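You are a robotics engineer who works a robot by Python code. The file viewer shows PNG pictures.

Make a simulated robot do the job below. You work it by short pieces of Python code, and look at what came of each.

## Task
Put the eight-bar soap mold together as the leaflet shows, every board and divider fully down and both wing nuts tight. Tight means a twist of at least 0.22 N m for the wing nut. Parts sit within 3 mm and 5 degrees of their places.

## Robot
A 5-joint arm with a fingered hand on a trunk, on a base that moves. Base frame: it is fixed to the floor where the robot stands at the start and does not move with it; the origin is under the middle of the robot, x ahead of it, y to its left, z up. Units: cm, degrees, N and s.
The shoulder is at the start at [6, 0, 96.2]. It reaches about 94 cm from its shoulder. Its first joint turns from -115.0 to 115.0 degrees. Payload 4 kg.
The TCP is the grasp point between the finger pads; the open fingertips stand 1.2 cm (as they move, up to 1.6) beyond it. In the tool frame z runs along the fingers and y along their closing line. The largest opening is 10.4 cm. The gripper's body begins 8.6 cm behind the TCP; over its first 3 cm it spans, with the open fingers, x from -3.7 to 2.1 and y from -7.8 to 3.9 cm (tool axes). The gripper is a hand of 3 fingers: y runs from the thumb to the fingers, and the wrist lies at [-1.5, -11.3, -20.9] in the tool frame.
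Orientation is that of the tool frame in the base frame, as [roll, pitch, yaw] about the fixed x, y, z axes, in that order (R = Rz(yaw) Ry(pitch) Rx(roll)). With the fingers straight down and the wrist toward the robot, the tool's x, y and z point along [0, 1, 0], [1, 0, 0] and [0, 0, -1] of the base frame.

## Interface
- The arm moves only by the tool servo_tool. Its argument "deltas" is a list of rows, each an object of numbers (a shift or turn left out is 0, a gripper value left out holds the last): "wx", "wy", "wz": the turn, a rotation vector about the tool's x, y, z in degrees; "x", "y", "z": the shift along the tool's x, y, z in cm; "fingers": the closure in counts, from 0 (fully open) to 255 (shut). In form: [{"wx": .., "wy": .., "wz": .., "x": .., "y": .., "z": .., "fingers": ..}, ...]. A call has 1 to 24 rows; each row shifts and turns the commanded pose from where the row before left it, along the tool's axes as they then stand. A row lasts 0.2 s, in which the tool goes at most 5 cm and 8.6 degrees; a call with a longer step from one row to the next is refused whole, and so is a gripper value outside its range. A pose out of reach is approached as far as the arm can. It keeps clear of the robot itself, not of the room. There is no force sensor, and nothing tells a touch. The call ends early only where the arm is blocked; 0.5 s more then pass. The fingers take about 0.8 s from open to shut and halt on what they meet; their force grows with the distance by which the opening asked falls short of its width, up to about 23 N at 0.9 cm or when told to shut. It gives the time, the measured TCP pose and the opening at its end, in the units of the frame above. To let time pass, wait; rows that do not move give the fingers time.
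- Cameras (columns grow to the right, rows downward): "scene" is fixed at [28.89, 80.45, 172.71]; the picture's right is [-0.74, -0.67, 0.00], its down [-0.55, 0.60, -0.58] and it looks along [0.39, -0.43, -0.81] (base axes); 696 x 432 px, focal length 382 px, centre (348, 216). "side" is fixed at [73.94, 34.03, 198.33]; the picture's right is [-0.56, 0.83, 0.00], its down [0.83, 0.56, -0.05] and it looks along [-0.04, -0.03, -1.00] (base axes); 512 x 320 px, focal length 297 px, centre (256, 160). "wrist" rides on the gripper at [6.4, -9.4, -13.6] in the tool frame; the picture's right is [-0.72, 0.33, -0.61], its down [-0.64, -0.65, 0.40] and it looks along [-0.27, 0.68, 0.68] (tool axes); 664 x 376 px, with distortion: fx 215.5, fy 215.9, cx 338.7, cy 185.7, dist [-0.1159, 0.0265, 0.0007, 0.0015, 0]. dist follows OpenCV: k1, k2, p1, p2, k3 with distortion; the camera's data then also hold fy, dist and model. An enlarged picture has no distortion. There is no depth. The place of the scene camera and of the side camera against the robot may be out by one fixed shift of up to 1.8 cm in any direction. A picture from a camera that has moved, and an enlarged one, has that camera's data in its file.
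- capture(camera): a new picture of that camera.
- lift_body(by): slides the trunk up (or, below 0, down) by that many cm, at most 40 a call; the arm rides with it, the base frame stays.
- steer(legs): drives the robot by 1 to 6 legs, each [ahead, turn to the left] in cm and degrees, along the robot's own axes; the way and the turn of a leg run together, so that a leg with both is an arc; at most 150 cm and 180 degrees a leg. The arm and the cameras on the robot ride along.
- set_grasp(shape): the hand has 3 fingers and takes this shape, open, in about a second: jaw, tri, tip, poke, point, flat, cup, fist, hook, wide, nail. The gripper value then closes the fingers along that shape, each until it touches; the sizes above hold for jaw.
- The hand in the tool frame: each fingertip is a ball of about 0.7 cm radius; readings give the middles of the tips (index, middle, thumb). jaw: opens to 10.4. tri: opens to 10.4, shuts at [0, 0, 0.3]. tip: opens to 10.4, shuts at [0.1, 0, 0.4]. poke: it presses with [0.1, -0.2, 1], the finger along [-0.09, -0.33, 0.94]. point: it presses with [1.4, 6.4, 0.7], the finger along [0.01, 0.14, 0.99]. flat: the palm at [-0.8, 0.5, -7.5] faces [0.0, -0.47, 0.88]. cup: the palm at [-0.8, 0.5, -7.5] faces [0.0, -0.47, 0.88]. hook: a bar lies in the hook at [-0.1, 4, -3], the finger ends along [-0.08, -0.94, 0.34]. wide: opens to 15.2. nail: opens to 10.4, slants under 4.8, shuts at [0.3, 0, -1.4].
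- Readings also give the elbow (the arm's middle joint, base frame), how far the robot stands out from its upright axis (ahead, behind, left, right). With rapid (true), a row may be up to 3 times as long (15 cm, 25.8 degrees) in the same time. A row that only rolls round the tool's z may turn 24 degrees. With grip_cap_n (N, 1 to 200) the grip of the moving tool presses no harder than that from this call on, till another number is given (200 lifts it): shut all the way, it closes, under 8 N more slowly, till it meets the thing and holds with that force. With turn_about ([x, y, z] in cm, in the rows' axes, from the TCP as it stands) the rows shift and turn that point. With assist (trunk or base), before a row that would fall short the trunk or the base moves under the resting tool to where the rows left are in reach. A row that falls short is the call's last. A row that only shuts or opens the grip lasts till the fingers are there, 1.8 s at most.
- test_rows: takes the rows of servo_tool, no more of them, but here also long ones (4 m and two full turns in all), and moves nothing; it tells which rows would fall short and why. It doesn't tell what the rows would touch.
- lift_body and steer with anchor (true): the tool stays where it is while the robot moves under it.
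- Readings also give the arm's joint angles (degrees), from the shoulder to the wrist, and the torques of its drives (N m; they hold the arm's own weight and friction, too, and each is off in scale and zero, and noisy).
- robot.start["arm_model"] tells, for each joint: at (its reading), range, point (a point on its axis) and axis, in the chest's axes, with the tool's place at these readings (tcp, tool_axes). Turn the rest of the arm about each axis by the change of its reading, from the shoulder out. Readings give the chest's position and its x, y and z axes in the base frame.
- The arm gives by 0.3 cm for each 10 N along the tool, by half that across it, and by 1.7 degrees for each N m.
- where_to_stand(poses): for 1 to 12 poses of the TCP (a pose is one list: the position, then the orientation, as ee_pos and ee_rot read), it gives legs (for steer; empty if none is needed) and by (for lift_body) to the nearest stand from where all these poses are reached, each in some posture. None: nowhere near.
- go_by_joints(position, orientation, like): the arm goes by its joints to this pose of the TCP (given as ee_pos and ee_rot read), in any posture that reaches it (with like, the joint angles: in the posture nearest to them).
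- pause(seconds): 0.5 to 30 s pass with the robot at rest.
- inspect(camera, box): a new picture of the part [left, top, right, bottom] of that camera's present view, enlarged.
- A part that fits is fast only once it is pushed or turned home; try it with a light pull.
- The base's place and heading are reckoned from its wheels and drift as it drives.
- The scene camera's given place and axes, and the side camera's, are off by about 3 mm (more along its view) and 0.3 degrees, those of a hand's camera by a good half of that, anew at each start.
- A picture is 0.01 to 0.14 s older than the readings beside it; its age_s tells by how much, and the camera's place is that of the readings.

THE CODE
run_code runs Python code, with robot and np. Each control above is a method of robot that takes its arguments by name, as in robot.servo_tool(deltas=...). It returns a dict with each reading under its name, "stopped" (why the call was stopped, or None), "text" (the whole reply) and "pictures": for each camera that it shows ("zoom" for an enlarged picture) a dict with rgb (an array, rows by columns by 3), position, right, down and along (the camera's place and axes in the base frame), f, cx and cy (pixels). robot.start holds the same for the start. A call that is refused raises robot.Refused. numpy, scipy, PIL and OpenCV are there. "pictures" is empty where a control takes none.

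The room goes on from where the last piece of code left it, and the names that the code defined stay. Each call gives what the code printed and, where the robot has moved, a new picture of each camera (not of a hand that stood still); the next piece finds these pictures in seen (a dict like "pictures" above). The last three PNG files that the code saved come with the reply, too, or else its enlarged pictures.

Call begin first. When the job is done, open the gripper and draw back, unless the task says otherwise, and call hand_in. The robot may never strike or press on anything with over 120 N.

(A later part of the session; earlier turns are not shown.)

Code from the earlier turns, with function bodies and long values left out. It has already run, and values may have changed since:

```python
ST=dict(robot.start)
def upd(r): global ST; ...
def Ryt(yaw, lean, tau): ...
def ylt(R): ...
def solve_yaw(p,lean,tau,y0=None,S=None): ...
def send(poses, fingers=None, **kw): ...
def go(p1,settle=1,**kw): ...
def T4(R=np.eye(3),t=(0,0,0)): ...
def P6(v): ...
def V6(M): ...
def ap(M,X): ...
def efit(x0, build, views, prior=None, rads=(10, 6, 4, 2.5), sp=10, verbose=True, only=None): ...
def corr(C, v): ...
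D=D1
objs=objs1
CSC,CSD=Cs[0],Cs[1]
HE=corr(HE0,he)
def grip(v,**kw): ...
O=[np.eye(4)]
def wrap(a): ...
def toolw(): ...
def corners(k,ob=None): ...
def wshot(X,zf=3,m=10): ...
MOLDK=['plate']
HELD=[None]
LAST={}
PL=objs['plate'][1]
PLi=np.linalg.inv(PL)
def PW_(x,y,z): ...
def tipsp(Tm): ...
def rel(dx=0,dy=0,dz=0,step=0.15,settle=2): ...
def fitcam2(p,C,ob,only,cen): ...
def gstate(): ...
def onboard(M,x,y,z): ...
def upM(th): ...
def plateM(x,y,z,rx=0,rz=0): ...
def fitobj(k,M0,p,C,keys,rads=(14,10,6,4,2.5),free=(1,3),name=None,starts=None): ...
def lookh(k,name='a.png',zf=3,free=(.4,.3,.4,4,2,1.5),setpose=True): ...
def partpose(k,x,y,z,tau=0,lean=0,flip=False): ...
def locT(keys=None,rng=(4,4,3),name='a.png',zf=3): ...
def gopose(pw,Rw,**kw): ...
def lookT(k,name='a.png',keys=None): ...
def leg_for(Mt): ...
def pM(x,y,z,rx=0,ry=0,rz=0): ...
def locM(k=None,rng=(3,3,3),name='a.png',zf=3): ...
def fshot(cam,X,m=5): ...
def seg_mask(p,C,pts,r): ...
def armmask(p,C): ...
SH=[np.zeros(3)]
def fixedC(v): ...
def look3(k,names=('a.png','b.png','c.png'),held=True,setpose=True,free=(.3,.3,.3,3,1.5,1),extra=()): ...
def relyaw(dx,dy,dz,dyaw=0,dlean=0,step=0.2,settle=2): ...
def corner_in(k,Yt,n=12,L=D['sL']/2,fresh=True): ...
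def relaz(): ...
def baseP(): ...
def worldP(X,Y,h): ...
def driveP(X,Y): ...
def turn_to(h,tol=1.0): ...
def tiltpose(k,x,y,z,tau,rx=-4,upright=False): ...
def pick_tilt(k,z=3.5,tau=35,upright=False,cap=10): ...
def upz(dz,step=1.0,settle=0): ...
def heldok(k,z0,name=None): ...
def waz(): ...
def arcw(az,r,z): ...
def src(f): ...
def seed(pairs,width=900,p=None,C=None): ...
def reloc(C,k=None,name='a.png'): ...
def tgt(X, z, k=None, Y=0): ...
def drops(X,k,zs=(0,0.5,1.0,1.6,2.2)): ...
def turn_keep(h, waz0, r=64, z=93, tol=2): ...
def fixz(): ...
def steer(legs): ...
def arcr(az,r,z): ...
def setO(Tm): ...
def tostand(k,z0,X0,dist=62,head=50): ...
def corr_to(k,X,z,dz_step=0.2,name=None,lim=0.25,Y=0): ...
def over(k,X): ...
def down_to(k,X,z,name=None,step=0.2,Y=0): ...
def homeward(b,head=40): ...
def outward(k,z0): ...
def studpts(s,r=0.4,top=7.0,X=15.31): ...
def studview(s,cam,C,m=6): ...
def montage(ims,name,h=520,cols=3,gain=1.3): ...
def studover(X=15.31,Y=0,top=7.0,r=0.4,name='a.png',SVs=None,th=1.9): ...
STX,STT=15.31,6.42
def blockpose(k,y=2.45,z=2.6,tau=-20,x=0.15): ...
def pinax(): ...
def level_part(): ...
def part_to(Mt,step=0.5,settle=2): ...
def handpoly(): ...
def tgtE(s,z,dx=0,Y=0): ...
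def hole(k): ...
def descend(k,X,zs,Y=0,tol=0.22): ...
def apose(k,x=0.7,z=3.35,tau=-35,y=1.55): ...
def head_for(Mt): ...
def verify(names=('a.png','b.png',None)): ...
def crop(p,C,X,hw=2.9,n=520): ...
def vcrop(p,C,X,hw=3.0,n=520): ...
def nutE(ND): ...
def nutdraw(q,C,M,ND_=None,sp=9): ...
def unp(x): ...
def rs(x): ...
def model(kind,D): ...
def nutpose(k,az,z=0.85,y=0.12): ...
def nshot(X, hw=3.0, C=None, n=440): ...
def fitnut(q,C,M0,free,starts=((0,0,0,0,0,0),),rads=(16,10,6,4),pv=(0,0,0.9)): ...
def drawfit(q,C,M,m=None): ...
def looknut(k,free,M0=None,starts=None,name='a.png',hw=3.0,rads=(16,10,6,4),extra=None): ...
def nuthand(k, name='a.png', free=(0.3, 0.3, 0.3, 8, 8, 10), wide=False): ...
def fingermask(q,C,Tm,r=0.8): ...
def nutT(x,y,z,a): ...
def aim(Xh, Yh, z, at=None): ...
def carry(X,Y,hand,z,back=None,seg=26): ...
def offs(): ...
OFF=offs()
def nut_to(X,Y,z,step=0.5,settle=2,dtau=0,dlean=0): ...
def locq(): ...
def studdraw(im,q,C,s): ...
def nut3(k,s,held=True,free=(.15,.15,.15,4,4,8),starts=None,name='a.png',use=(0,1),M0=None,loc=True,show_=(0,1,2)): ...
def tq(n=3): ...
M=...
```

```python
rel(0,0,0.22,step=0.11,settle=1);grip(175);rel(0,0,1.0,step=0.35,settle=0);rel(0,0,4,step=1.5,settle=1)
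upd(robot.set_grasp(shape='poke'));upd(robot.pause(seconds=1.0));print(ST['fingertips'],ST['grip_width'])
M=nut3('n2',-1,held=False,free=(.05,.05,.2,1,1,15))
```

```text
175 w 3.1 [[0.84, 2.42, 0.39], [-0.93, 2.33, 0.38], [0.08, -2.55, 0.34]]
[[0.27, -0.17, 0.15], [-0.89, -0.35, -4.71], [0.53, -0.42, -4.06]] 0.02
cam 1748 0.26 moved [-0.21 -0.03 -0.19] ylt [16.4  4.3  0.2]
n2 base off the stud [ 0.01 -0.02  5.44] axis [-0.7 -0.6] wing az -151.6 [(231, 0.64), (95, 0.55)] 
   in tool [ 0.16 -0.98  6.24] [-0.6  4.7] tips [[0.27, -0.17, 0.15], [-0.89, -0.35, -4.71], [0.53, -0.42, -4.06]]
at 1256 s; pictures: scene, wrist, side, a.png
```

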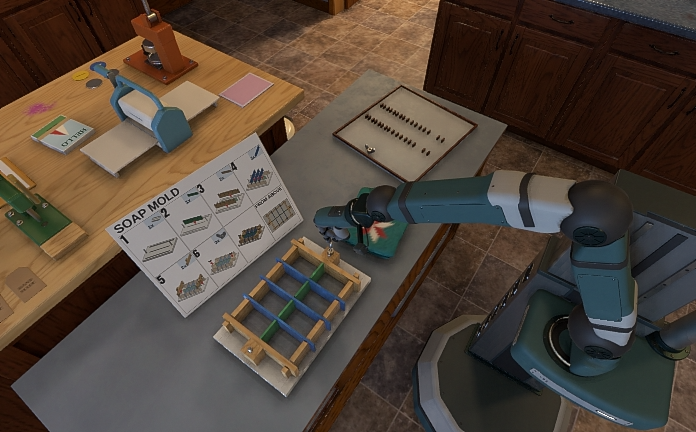

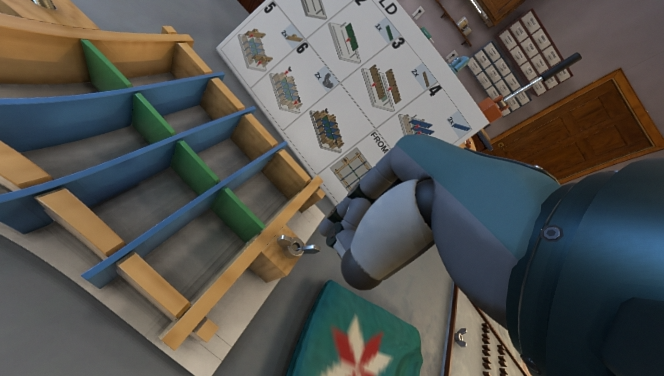

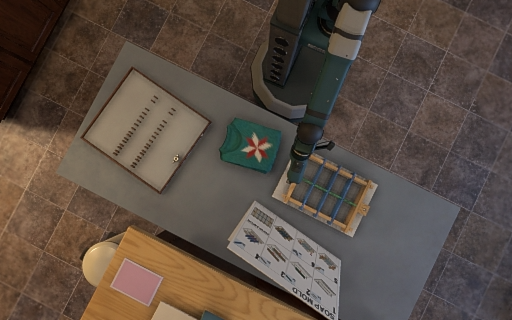

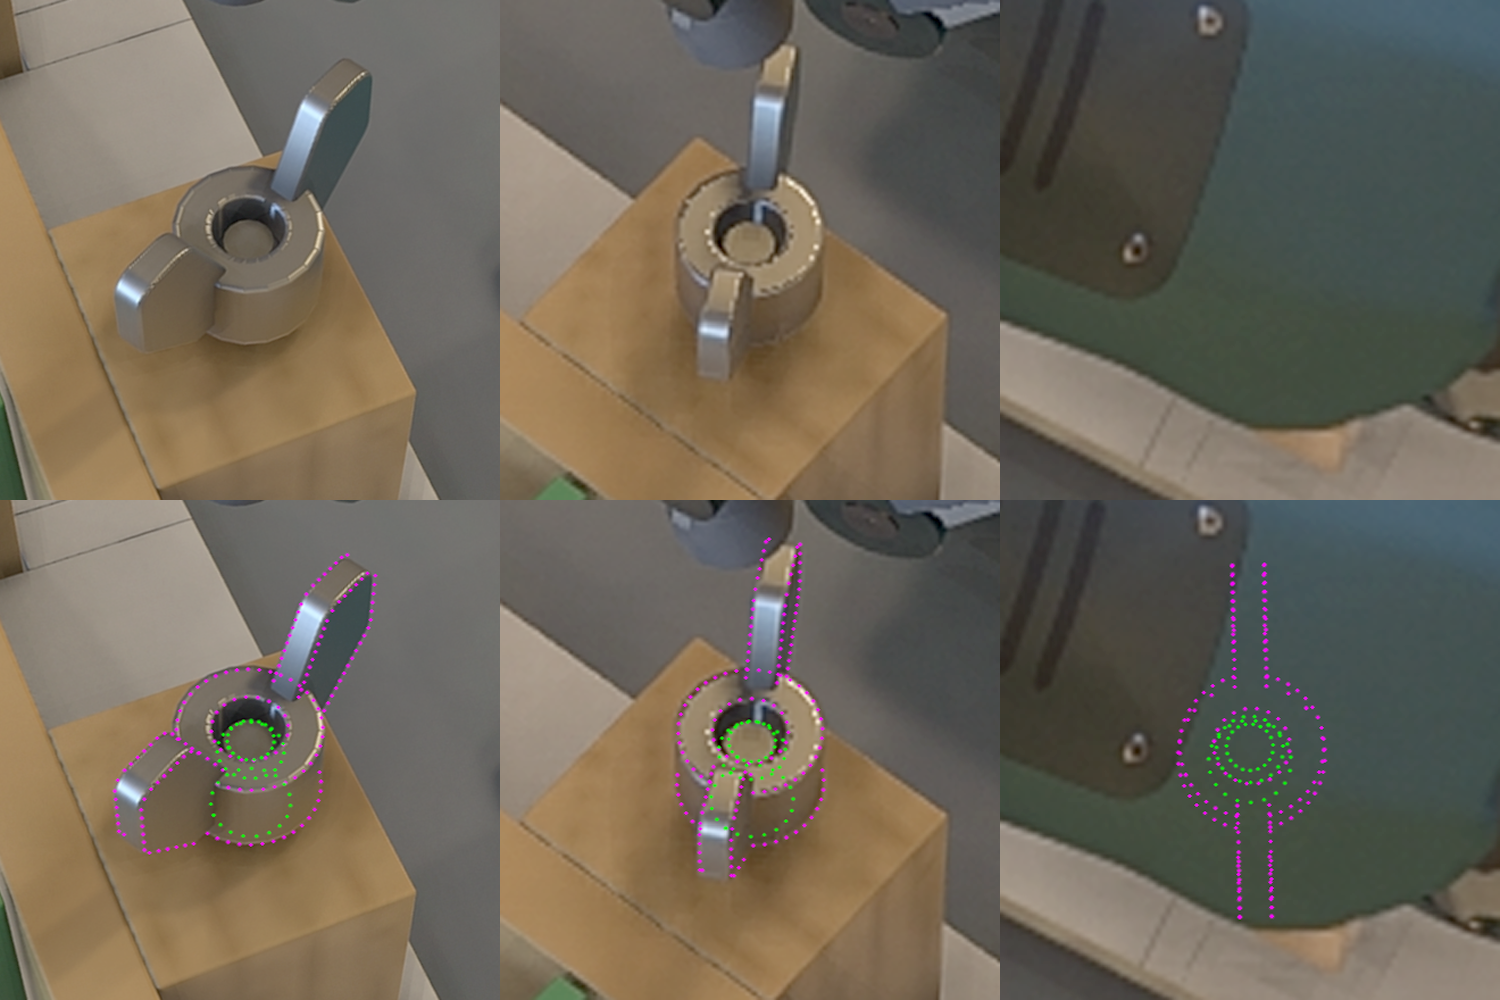

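```python
PK=np.array([0.25,-0.12,0.22])
def fpose(s,az,r,z,lean=0.0,tau=0.0,pt=None):
    # commanded pose (robot's frame) that puts the poke tip at this place round the stud
    pt=PK if pt is None else pt;Xo=ap(np.linalg.inv(O[0]),PW_(s*STX+r*np.cos(np.radians(az)),r*np.sin(np.radians(az)),z)[None])[0];y=None;p=Xo
    for i in range(3): y=solve_yaw(p,lean,tau,y);R=Ryt(y,lean,tau);p=Xo-R@pt
    return p,R
FA=dict(az=None,r=1.85,z=None)
def fgo(s,az,r,z,step=0.6,settle=1):
    p,R=fpose(s,az,r,z);FA.update(az=az,r=r,z=z);return go(p,lean=0,tau=0,step=step,settle=settle)
def fcirc(s,daz,dz=0,da=15,settle=2,r=None):
    n=int(np.ceil(abs(daz)/da));r=r or FA['r'];P=[fpose(s,FA['az']+daz*(i+1)/n,r,FA['z']+dz*(i+1)/n) for i in range(n)]
    FA.update(az=FA['az']+daz,z=FA['z']+dz,r=r);return send(P+[P[-1]]*settle)
def nutM(s,z,az): return pM(s*STX,0,z,rz=az)
def fstate(s):
    t=tipsp(LAST['Tm'])[0]-[s*STX,0,0];print('   finger az',round(np.degrees(np.arctan2(t[1],t[0])),1),'r',round(np.hypot(*t[:2]),2),'z',round(t[2],2),'asked',round(wrap(FA['az']),1),FA['r'],round(FA['z'],2))
def nutfix(k,s,z,az,name='a.png',azs=(0,-10,10,-20,20),use=(0,1)):
    M=nut3(k,s,held=False,M0=nutM(s,z,az),free=(.03,.03,.25,.7,.7,30),starts=[(0,0,dz,0,0,a) for a in azs for dz in(0,-.12)],name=name,show_=(0,1),use=use);v=V6(PLi@M);return v[2],v[5]
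fgo(-1,118,1.85,9.5,step=1.0,settle=2);locq();fstate(-1)
fgo(-1,118,1.85,7.1,step=0.5,settle=2);locq();fstate(-1);fgo(-1,118,1.85,7.1,settle=1)
fcirc(-1,-150,da=10);z,az=nutfix('n2',-1,5.42,FA['az']-29);fstate(-1);print(tq(2))
```

```text
cam 1826 0.29 moved [ 0.14 -0.04  0.02] ylt [14.6  0.9  1.1]
   finger az 113.8 r 1.63 z 9.46 asked 118 1.85 9.5
cam 1726 0.31 moved [ 0.02 -0.01  0.05] ylt [14.6  0.9  1. ]
   finger az 117.3 r 1.71 z 7.09 asked 118 1.85 7.1
cam 1825 0.33 moved [ 0.06  0.17 -0.09] ylt [16.6  0.6  1. ]
n2 base off the stud [ 0.01 -0.03  5.4 ] axis [0.8 0.5] wing az -60.8 [(187, 0.72), (63, 0.98)] 
   in tool [-1.25 -1.17  1.79] [1.8 0.3] tips [[0.23, 0.15, 0.37], [-0.89, -0.35, -4.71], [0.53, -0.42, -4.06]]
   finger az -33.1 r 1.98 z 6.86 asked -32 1.85 7.1
[ -0.07 -18.84 -10.38  -0.74   0.04]
at 1263 s; pictures: scene, wrist, side, a.png
```

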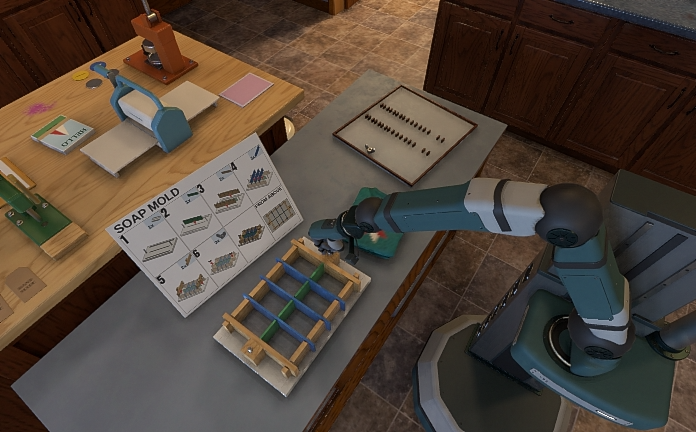

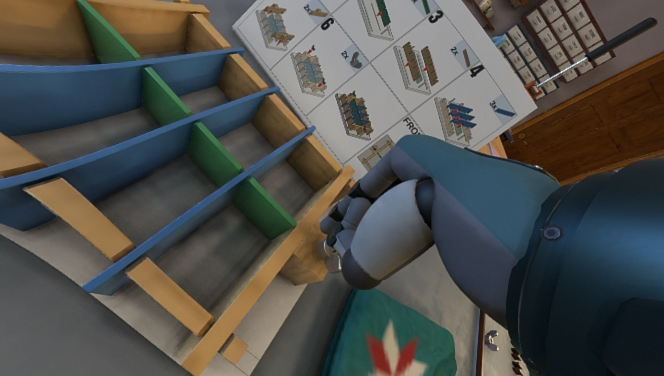

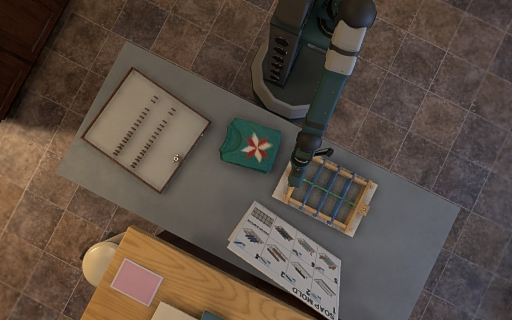

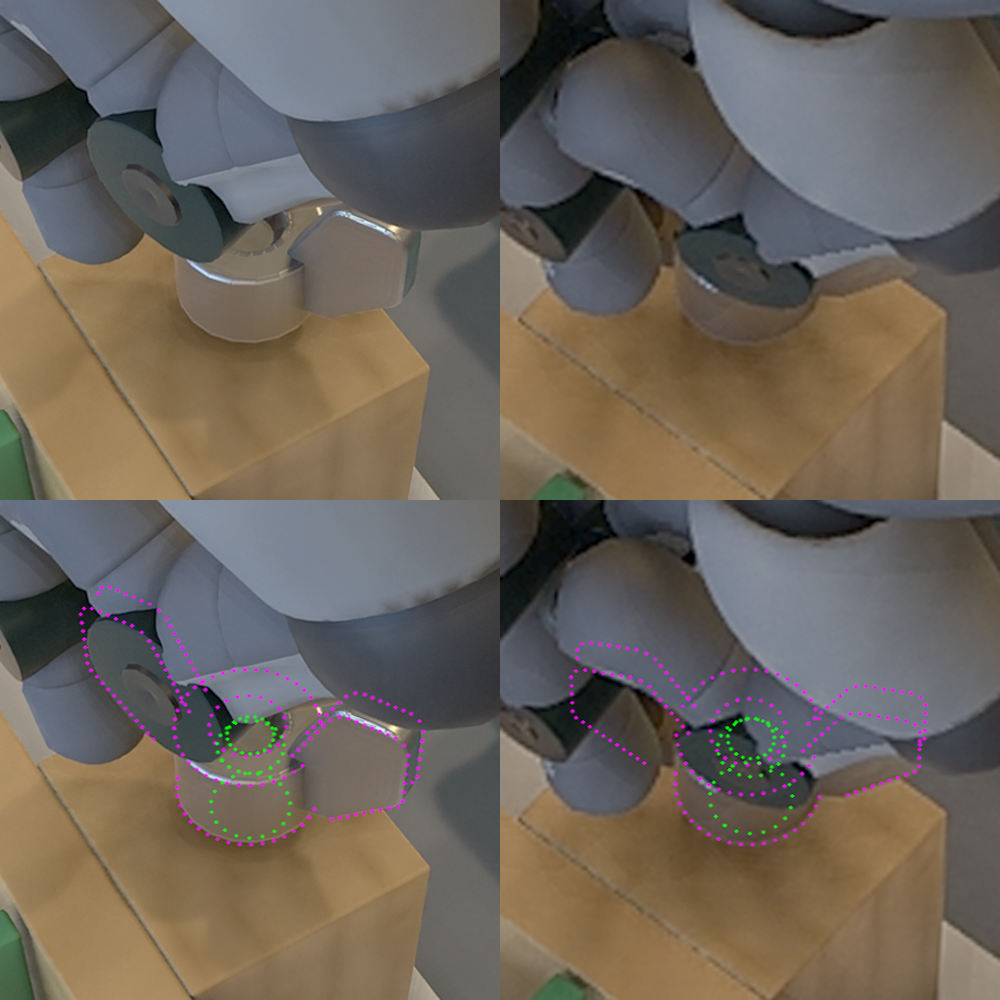

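```python
PK=np.array([0.22,0.02,0.35]);FA['z']=7.0
fcirc(-1,-128,da=12);z,az=nutfix('n2',-1,5.38,FA['az']-29,name='b.png');fstate(-1);print(tq(2))
fcirc(-1,-360,da=17,dz=-0.1);z,az=nutfix('n2',-1,z-0.1,FA['az']-29);fstate(-1);print(tq(2))
```

```text
cam 1802 0.32 moved [ 0.01 -0.09  0.02] ylt [13.5  0.6  1. ]
n2 base off the stud [ 0.02 -0.    5.42] axis [-0.2  0.1] wing az 179.9 [(268, 0.78), (93, 0.48)] 
   in tool [ 2.   -0.52  1.98] [0.8 0.5] tips [[0.19, 0.24, 0.32], [-0.89, -0.35, -4.71], [0.53, -0.42, -4.06]]
   finger az -151.4 r 1.97 z 7.06 asked -160 1.85 7.0
[ -0.88 -17.66  -9.26  -0.16   0.04]
cam 1808 0.32 moved [-0.05 -0.04 -0.03] ylt [13.3  0.5  1.1]
n2 base off the stud [0.02 0.   5.32] axis [-0. -0.] wing az 179.1 [(269, 0.73), (95, 0.52)] 
   in tool [ 2.05 -0.48  1.94] [1.1 0.5] tips [[0.16, 0.28, 0.42], [-0.89, -0.35, -4.71], [0.53, -0.42, -4.06]]
   finger az -152.7 r 2.04 z 6.81 asked -160 1.85 6.9
[ -0.92 -18.31  -9.6   -0.27   0.04]
at 1272 s; pictures: scene, wrist, side, b.png, a.png
```

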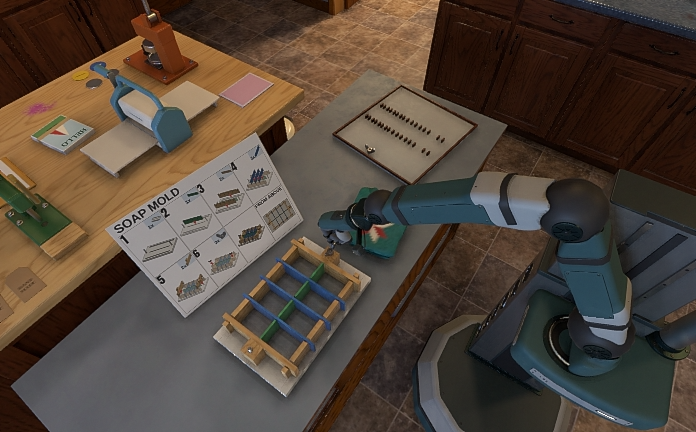

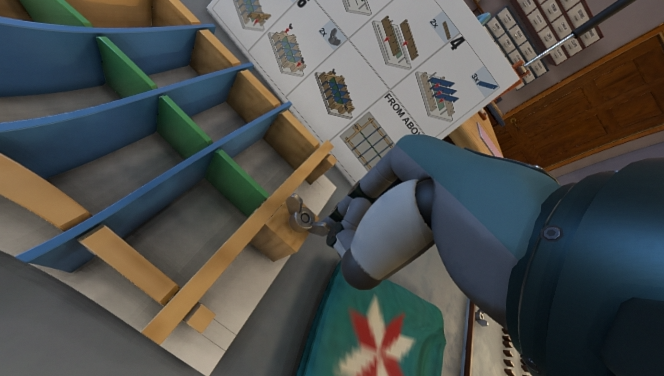

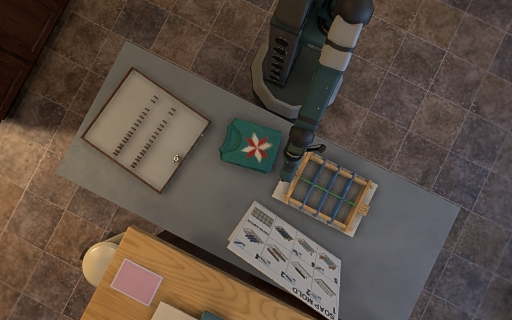

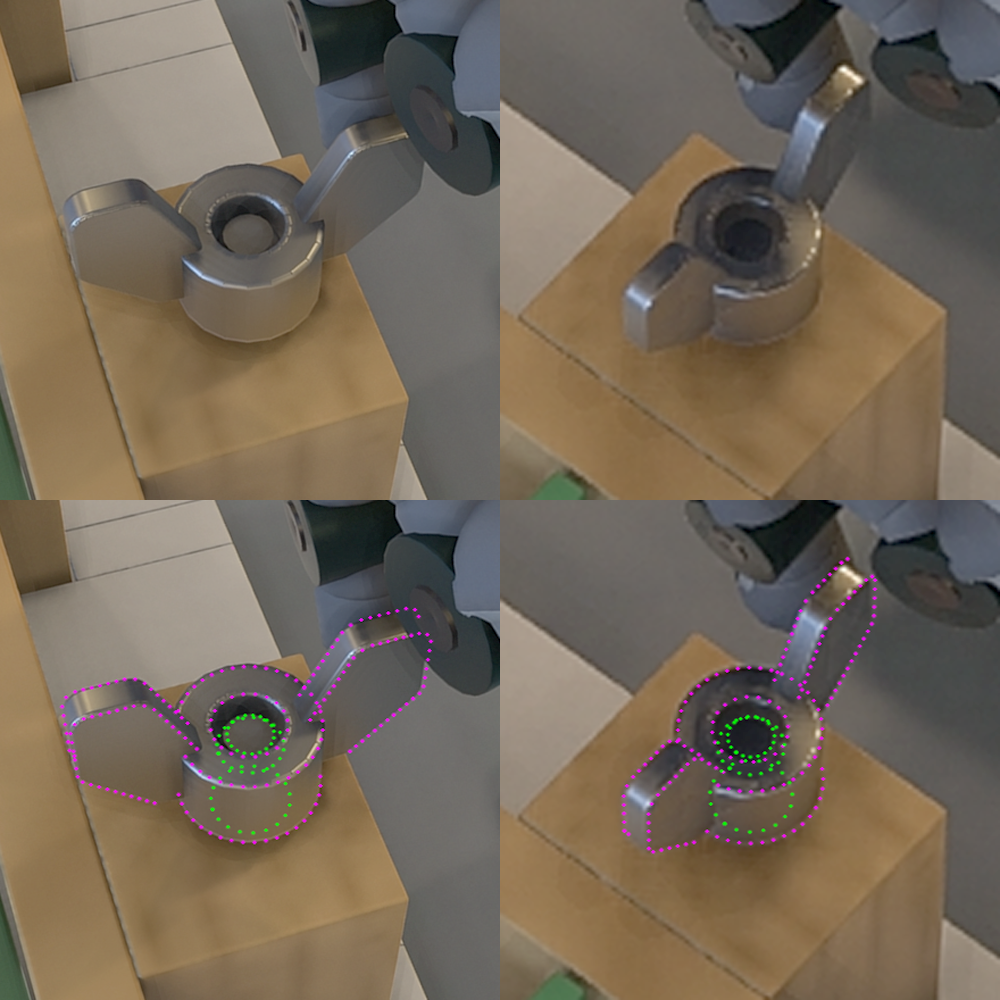

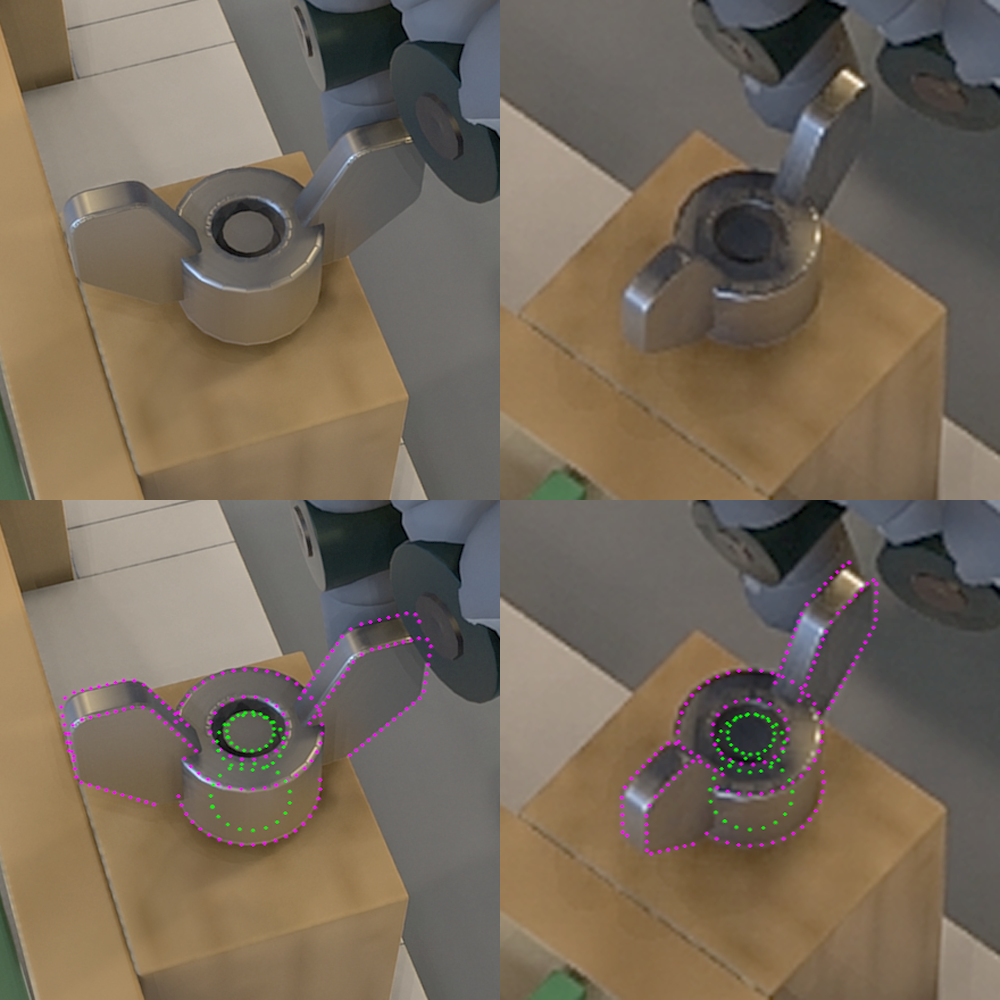

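```python
fcirc(-1,-360,da=17,dz=-0.1);z,az=nutfix('n2',-1,z-0.12,FA['az']-21,name=None);fstate(-1);print(tq(2))
if z>5.16:
    fcirc(-1,-360,da=17,dz=-0.1);z,az=nutfix('n2',-1,z-0.12,FA['az']-21);fstate(-1);print(tq(2))
```

```text
cam 1785 0.34 moved [-0.04 -0.05  0.2 ] ylt [13.2  0.5  1.2]
n2 base off the stud [ 0.02 -0.01  5.17] axis [-0.2  0.3] wing az -179.8 [(271, 0.85), (94, 0.52)] 
   in tool [ 2.04 -0.48  2.22] [1.  0.2] tips [[0.16, 0.4, 0.41], [-0.89, -0.35, -4.71], [0.53, -0.42, -4.06]]
   finger az -149.2 r 2.09 z 6.95 asked -160 1.85 6.8
[ -0.68 -18.1   -9.63  -0.22   0.02]
refit 1887 0.4005564387917329
coarse 0.597 (array([-0., -0.,  0.]), np.float64(0.0))
cam 1887 0.4 cam 1887 0.4 moved [0.08 0.02 0.04] ylt [13.5  0.7  1.1]
n2 base off the stud [0.03 0.   5.07] axis [-0.2  0.1] wing az 178.0 [(262, 0.87), (98, 0.5)] 
   in tool [ 1.92 -0.43  2.05] [1.  0.6] tips [[0.12, 0.28, 0.4], [-0.89, -0.35, -4.71], [0.53, -0.42, -4.06]]
   finger az -152.8 r 1.93 z 6.69 asked -160 1.85 6.7
[ -0.6  -18.13  -9.52  -0.22   0.02]
at 1283 s; pictures: scene, wrist, side, a.png
```

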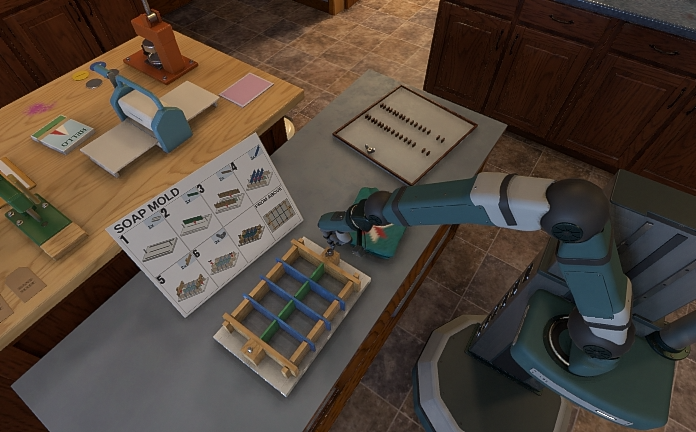

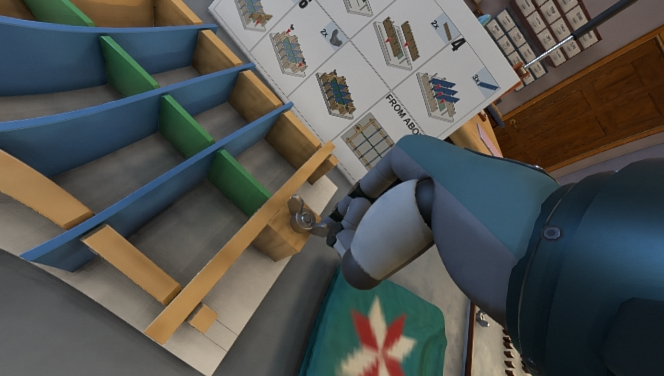

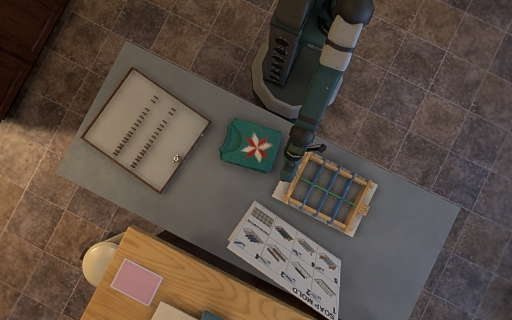

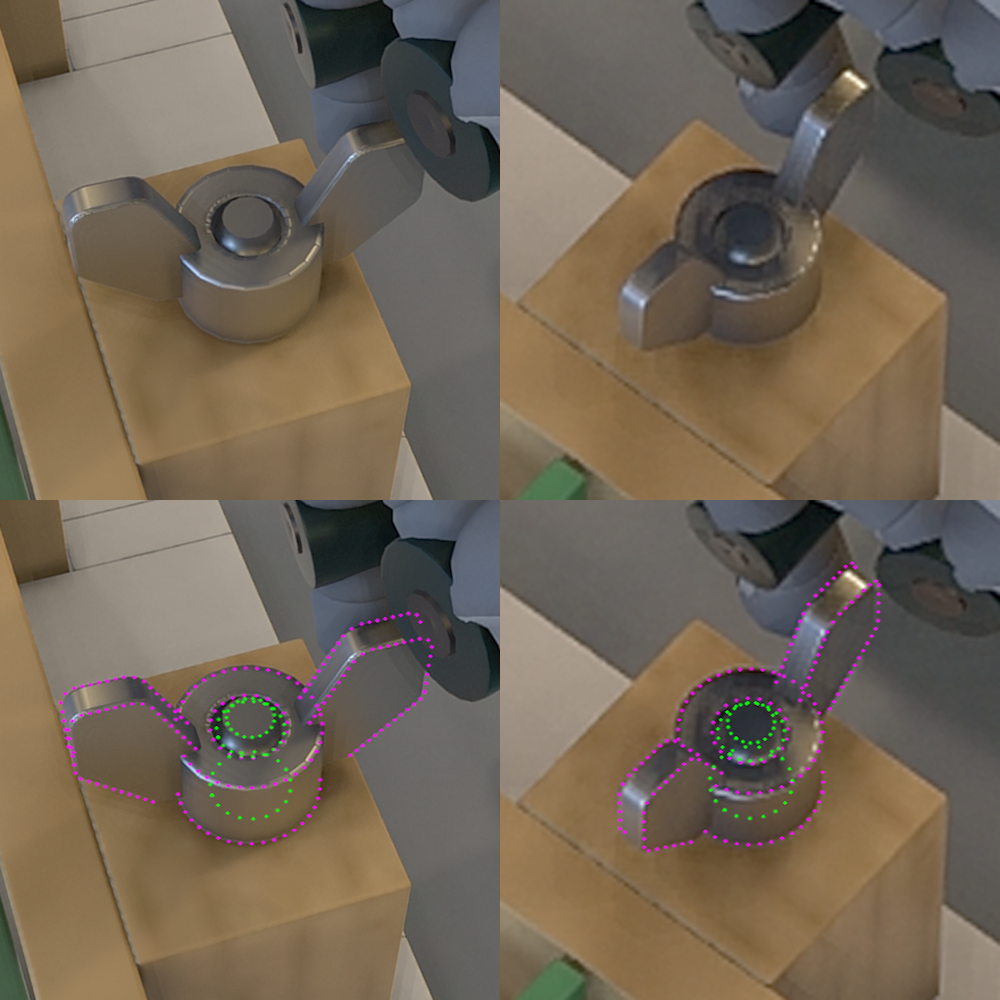

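```python
def locq(pr=True):
    keys=MOLDK;ob={q:objs[q] for q in keys};p=wshot(np.concatenate([corners(q) for q in keys]),3)
    T=toolw();y,l,t=ylt(T[:3,:3]);T[:3,:3]=Ryt(y,l+OFF[1],t+OFF[2]);C=T@HE
    x,inf=efit(np.zeros(6),lambda x:([corr(C,x)],ob,D),[p],lambda x:x/1.0,rads=(12,8,5,2.5),verbose=False);C1=corr(C,x)
    n=sum(v[0] for v in inf['per'].values());m=sum(v[0]*v[1] for v in inf['per'].values())/max(n,1)
    if m>0.5 or n<400: print('refit',n,m);C1=fitcam2(p,C,ob,keys,PL[:3,3])
    Tm=C1@np.linalg.inv(HE);old=toolw();LAST.update(p=p,C=C1,Tm=Tm)
    if KEEP[0]: LAST['dev']=PLi[:3,:3]@(Tm[:3,3]-old[:3,3])
    else: setO(Tm);OFF[:]=offs()
    if pr: print('cam',n,round(m,2),'moved',np.round(PLi[:3,:3]@(Tm[:3,3]-old[:3,3]),2),'ylt',np.round(ylt(Tm[:3,:3]),1))
KEEP=[True]
import io,contextlib
def quiet(f,*a,**k):
    with contextlib.redirect_stdout(io.StringIO()): return f(*a,**k)
def creep(k,s,n,z,da=20,name='a.png',lim=9):
    for i in range(n):
        fcirc(s,-da,da=7);zz,az=quiet(nutfix,k,s,z,FA['az']-24,name=name,azs=(0,10,20,-8));t=tipsp(LAST['Tm'])[0]-[s*STX,0,0];lag=wrap(az-FA['az'])
        print('asked',round(wrap(FA['az'])),'wing',round(az,1),'lag',round(lag,1),'z',round(zz,2),'finger',round(wrap(np.degrees(np.arctan2(t[1],t[0]))-FA['az']),1),round(np.hypot(*t[:2]),2),'dev',np.round(LAST['dev'],2),ST['fingertips'][0],np.array(ST['joint torques'])[[0,1,3,5,6]])
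        if lag>-24+lim: return True
    return False
creep('n2',-1,10,5.04)
```

```text
asked -180 wing 160.1 lag -19.9 z 5.04 finger 8.8 1.86 dev [-0.03  0.05  0.08] [0.22, 0.35, 0.38] [ -1.29 -17.62  -8.73  -0.11   0.04]
asked 160 wing 142.2 lag -17.8 z 5.01 finger 11.1 1.75 dev [-0.04 -0.03  0.03] [0.22, 0.35, 0.38] [ -1.32 -17.14  -8.94  -0.06   0.04]
asked 140 wing 119.9 lag -20.1 z 4.99 finger 8.5 1.53 dev [ 0.06 -0.06  0.  ] [0.22, 0.35, 0.38] [ -2.29 -16.86  -9.37  -0.28   0.14]
asked 120 wing 100.3 lag -19.7 z 5.01 finger 6.3 1.6 dev [-0.07  0.02 -0.02] [0.22, 0.35, 0.38] [ -2.51 -17.04  -9.34  -0.43   0.14]
asked 100 wing 77.3 lag -22.7 z 4.98 finger 0.9 1.69 dev [-0.05  0.17  0.04] [0.22, 0.35, 0.38] [ -2.73 -17.17  -9.42  -0.57   0.15]
asked 80 wing 60.5 lag -19.5 z 4.99 finger 6.6 1.78 dev [-0.22  0.18 -0.01] [0.18, 0.23, 0.48] [ -2.69 -16.74  -9.19  -0.65   0.18]
asked 60 wing 32.7 lag -27.3 z 4.78 finger -1.0 1.82 dev [-0.02  0.25  0.12] [0.2, 0.3, 0.45] [ -2.31 -17.8  -11.1   -1.13   0.19]
asked 40 wing 25.4 lag -14.6 z 4.8 finger 2.5 1.83 dev [-0.14  0.21  0.09] [0.26, 0.19, 0.41] [ -2.32 -17.91 -11.46  -1.37   0.18]
at 1293 s; pictures: scene, wrist, side, a.png
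```

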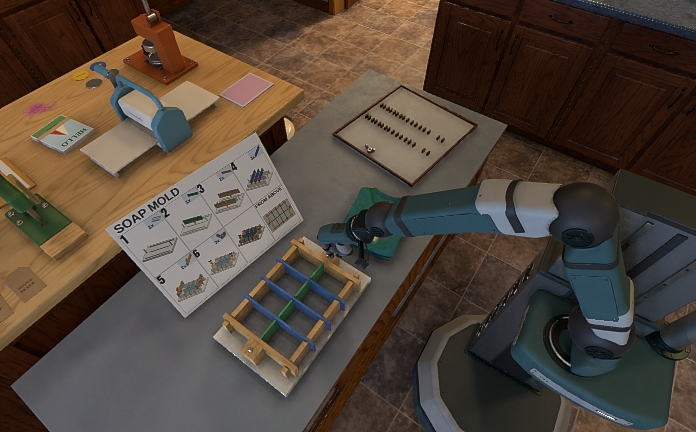

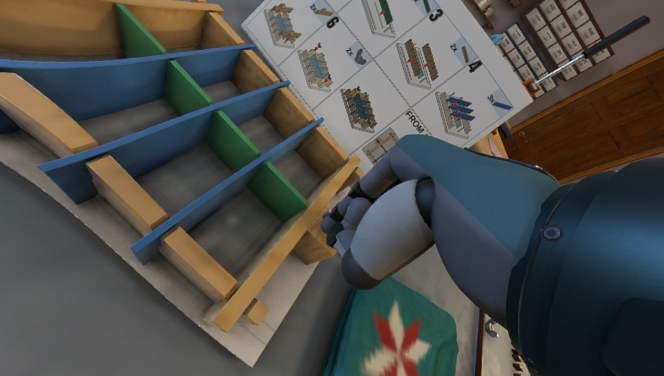

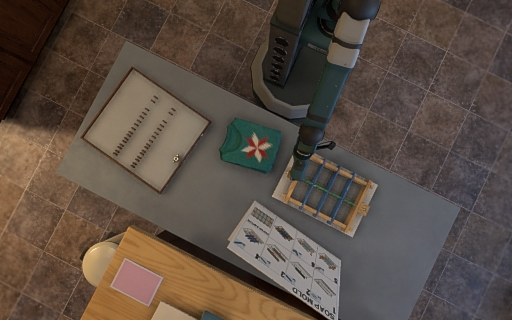

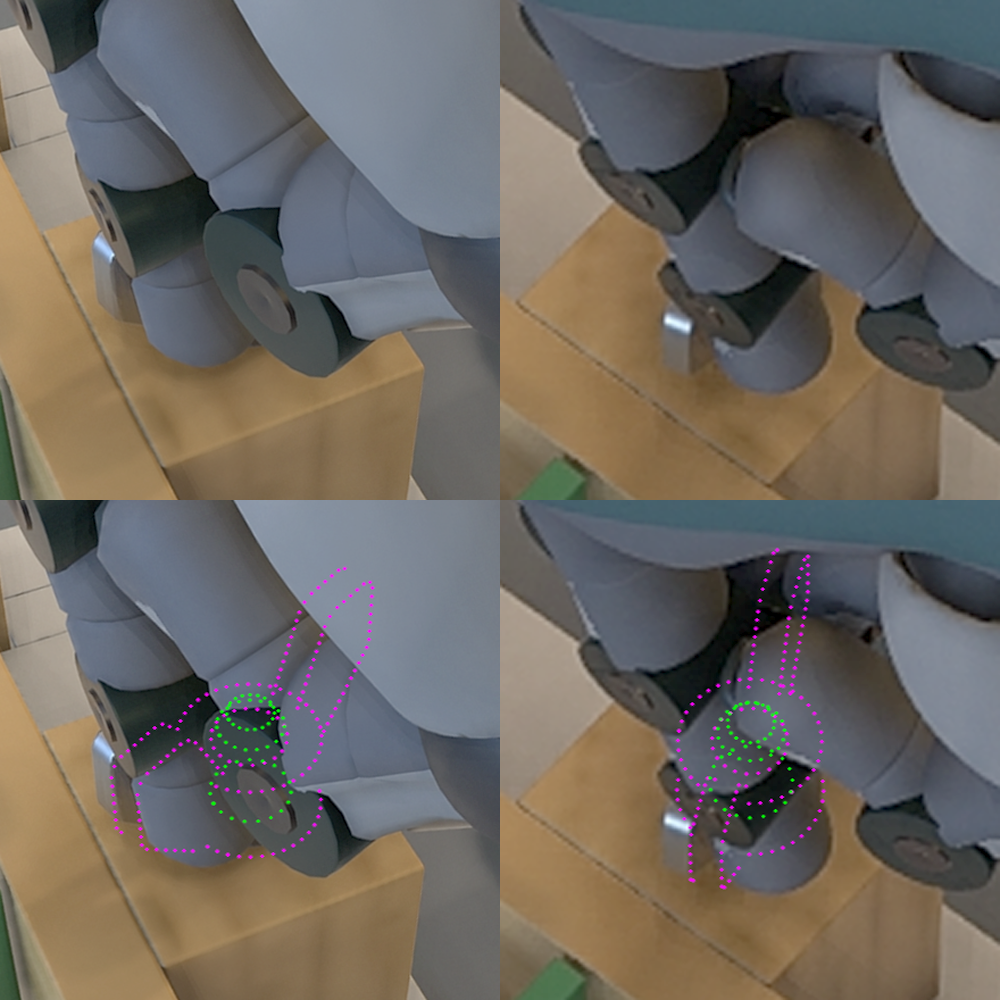

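```python
def creep(k,s,n,da=15,name='a.png',lim=15):
    for i in range(n):
        fcirc(s,-da,da=5);locq(False);t=tipsp(LAST['Tm'])[0]-[s*STX,0,0];lag=wrap(np.degrees(np.arctan2(t[1],t[0]))-FA['az'])
        print('asked',round(wrap(FA['az'])),'finger lag',round(lag,1),'r',round(np.hypot(*t[:2]),2),'dev',np.round(LAST['dev'],2),ST['fingertips'][0],np.array(ST['joint torques'])[[0,1,3,5,6]])
        if lag>lim: break
    quiet(nut3,k,s,held=False,M0=nutM(s,5.0,FA['az']+lag-29),free=(.01,.01,.01,.1,.1,10),starts=[(0,0,0,0,0,0)],name=name,show_=(0,1),loc=False);print(V6(PLi@objs[k][1]))
creep('n2',-1,8)
```

```text
asked 25 finger lag 3.9 r 1.94 dev [-0.06  0.32  0.09] [0.26, 0.19, 0.41] [ -2.26 -17.61 -11.85  -1.6    0.24]
asked 10 finger lag 11.5 r 1.89 dev [-0.09  0.43  0.1 ] [0.23, 0.08, 0.29] [ -1.51 -18.45 -13.59  -2.04   0.21]
asked -5 finger lag 19.2 r 1.77 dev [-0.09  0.47  0.06] [0.2, -0.11, 0.27] [  0.42 -18.26 -15.14  -2.81   0.12]
[-15.309  -0.      5.     -0.      0.    -16.397]
at 1297 s; pictures: scene, wrist, side, a.png
```

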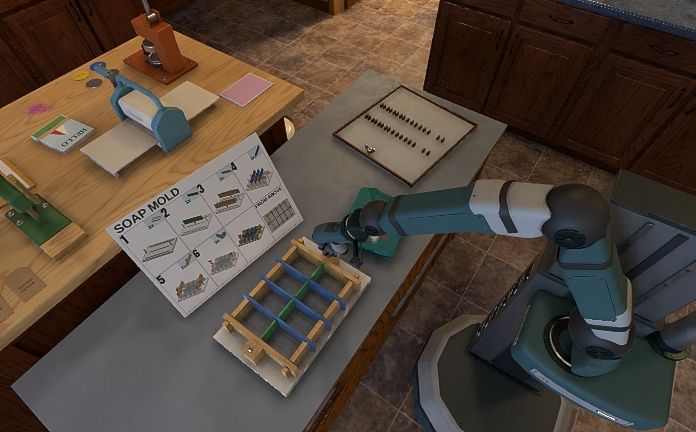

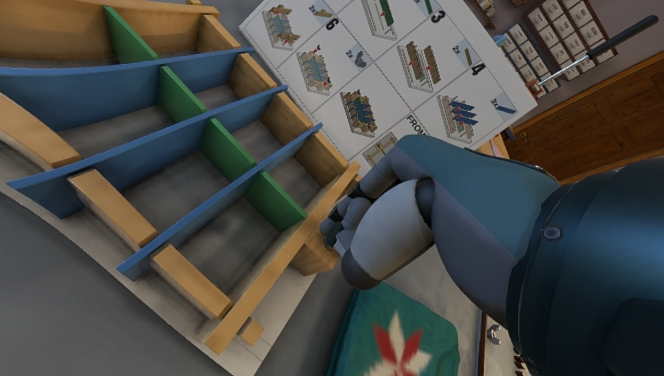

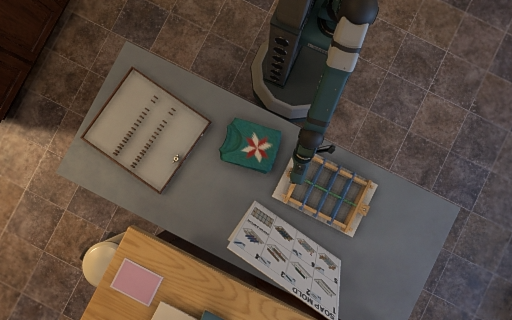

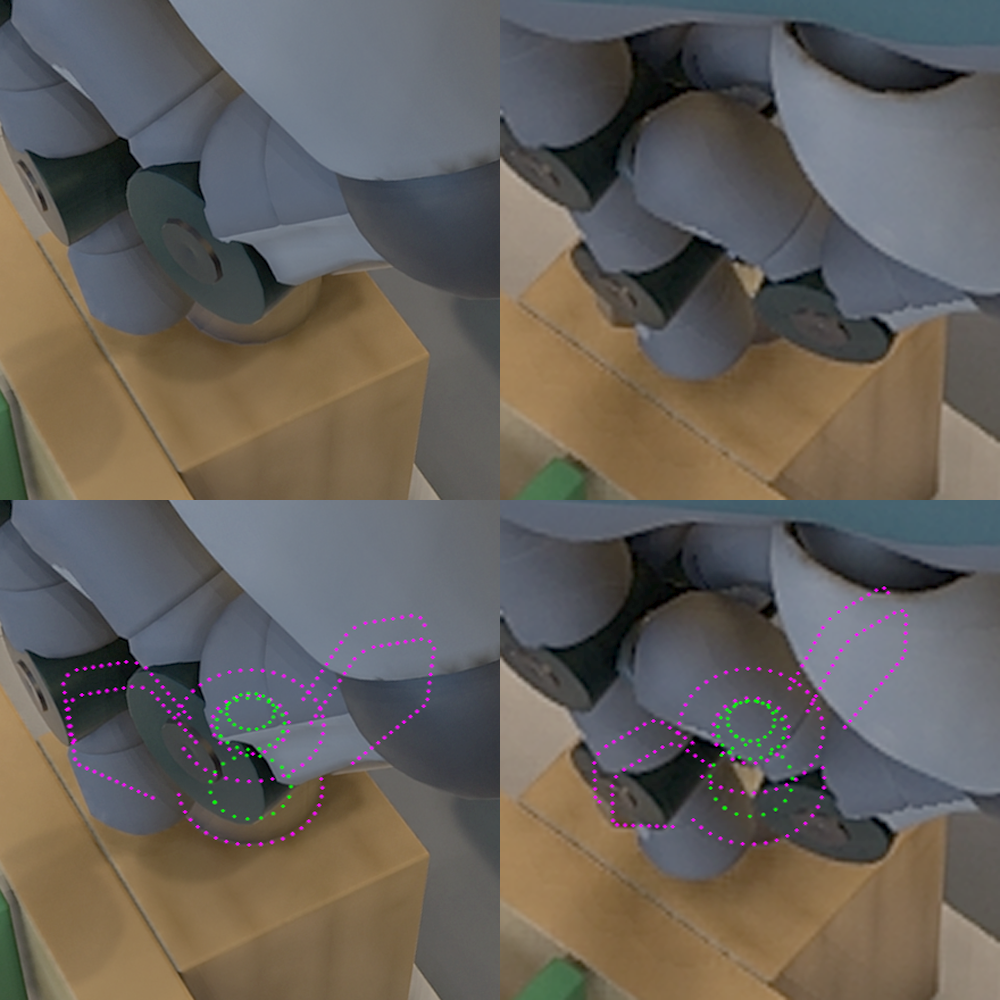

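```python
def platemove():
    X=corners('plate');ps=fshot('scene',X,3);pd=fshot('side',X,3);A,B=fixedC(SH[0]);armmask(ps,A);armmask(pd,B);ob={q:objs[q] for q in MOLDK};c=PL[:3,3]
    def bd(x):
        Rz=T4(t=c)@P6(np.array([x[0],x[1],0,0,0,x[2]]))@T4(t=-c);return [Rz@A,Rz@B],ob,D
    x,inf=efit(np.zeros(3),bd,[ps,pd],lambda x:x/np.array([1,1,3.]),rads=(10,6,4,2.5),sp=8,verbose=False);return np.round(-x,3)
LOG=[]
def logpt(s):
    locq(False);t=tipsp(LAST['Tm'])[0]-[s*STX,0,0];T=np.array(ST['joint torques'])[[0,1,3,5,6]]
    e=dict(asked=wrap(FA['az']),faz=np.degrees(np.arctan2(t[1],t[0])),r=np.hypot(*t[:2]),tip=ST['fingertips'][0],T=T,q=list(ST['joint angles']));LOG.append(e)
    print(round(e['asked']),'finger',round(e['faz'],1),round(e['r'],2),e['tip'],T,'plate',platemove())
logpt(-1)
for i in range(2): fcirc(-1,-8,da=4);logpt(-1)
```

```text
-5 finger 14.2 1.77 [0.2, -0.11, 0.27] [  0.42 -18.26 -15.14  -2.81   0.12] plate [-0.026  0.047 -0.011]
-13 finger 9.4 1.83 [0.2, -0.11, 0.27] [  0.98 -19.05 -15.46  -3.01   0.12] plate [0.056 0.041 0.276]
refit 1244 0.5767202572347268
coarse 0.568 (array([ 0.6, -0. ,  0. ]), np.float64(0.5))
cam 1716 0.37 -21 finger 6.0 1.84 [0.2, -0.11, 0.27] [  1.95 -19.04 -15.46  -2.98   0.06] plate [0.112 0.028 0.479]
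at 1299 s; pictures: scene, wrist, side, 4043_zoom.png, 4044_zoom.png, 4045_zoom.png
```

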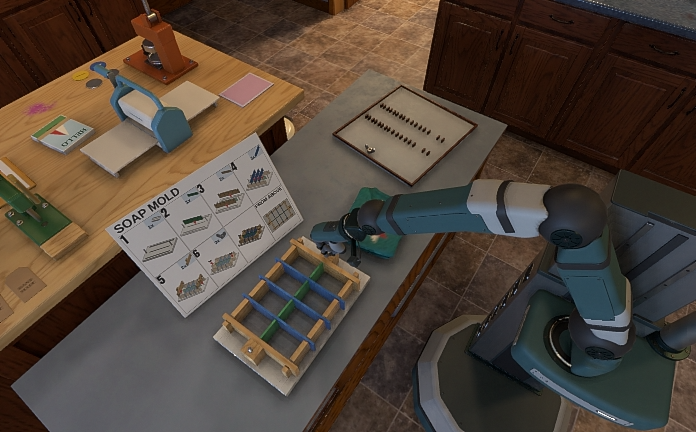

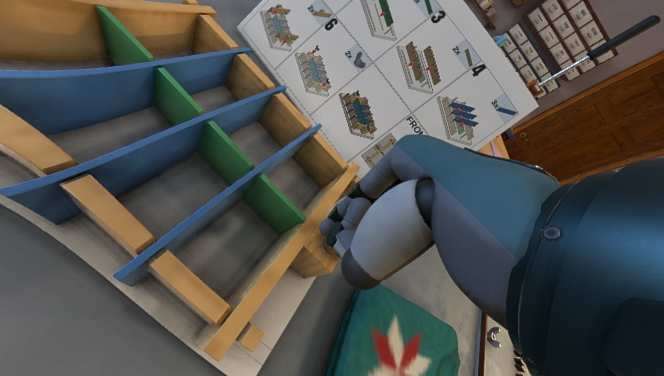

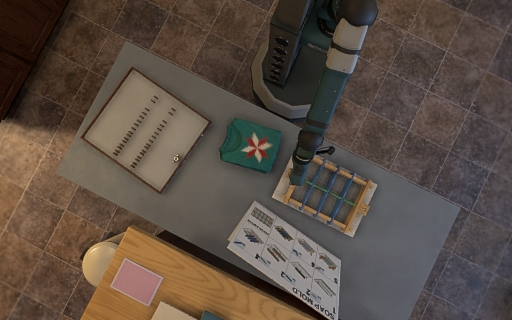

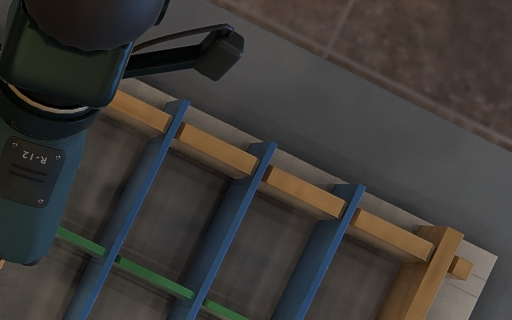

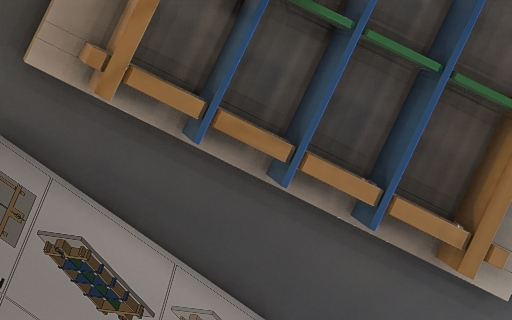

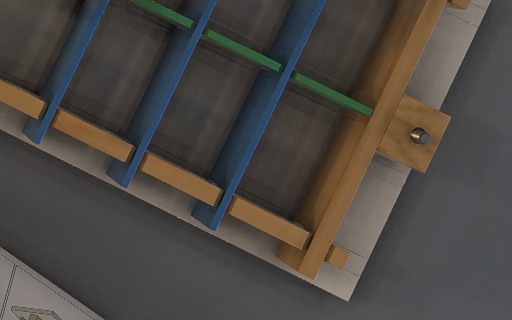

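```python
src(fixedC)
fcirc(-1,50,da=8,settle=1);KEEP[0]=False;locq()
zf=FA['z'];fgo(-1,FA['az'],1.85,9.0,step=0.8,settle=0);fcirc(-1,41,da=10,settle=1)
print('baseline')
for d in (-15,-15,-15,-15,-15,-8,-8):
    fcirc(-1,d,da=5);print(round(wrap(FA['az'])),ST['fingertips'][0],np.array(ST['joint torques'])[[0,1,3,5,6]])
fgo(-1,180,3.5,10.5,step=1.5,settle=2)
TOT=[np.r_[-SH[0][:2],0.]]
def follow():
    # let the fixed cameras follow the mold's slide
    global CSC,CSD
    x=-platemove();c=PL[:3,3];Rz=T4(t=c)@P6(np.array([x[0],x[1],0,0,0,x[2]]))@T4(t=-c);A,B=fixedC(SH[0]);CSC,CSD=Rz@A,Rz@B;SH[0]=np.zeros(3);TOT[0]=TOT[0]-x;print('mold moved',-x,'in all',TOT[0])
locq();follow();follow()
z,az=nutfix('n2',-1,5.0,-20,azs=(0,-10,10))
```

```text
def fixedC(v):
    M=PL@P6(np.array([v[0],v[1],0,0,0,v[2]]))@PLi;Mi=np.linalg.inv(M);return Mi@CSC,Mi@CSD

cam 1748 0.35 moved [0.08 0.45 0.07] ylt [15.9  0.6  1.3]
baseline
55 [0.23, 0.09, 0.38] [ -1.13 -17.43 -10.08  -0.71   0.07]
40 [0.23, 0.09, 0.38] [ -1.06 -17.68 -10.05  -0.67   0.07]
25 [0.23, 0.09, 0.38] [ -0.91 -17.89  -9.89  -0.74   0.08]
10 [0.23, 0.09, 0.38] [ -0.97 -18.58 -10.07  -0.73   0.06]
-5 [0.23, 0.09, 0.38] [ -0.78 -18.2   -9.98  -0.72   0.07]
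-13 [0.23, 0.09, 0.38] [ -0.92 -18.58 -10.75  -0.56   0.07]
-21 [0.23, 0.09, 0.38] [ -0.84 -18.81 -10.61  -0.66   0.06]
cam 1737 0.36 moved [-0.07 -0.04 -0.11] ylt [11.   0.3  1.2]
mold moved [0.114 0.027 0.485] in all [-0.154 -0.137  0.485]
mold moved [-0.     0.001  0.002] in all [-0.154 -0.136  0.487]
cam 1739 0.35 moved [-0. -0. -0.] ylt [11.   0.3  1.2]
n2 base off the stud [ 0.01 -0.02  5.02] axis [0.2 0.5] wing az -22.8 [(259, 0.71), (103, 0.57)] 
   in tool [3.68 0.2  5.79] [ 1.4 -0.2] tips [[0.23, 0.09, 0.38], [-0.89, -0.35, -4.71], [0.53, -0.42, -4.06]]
at 1312 s; pictures: scene, wrist, side, a.png
```

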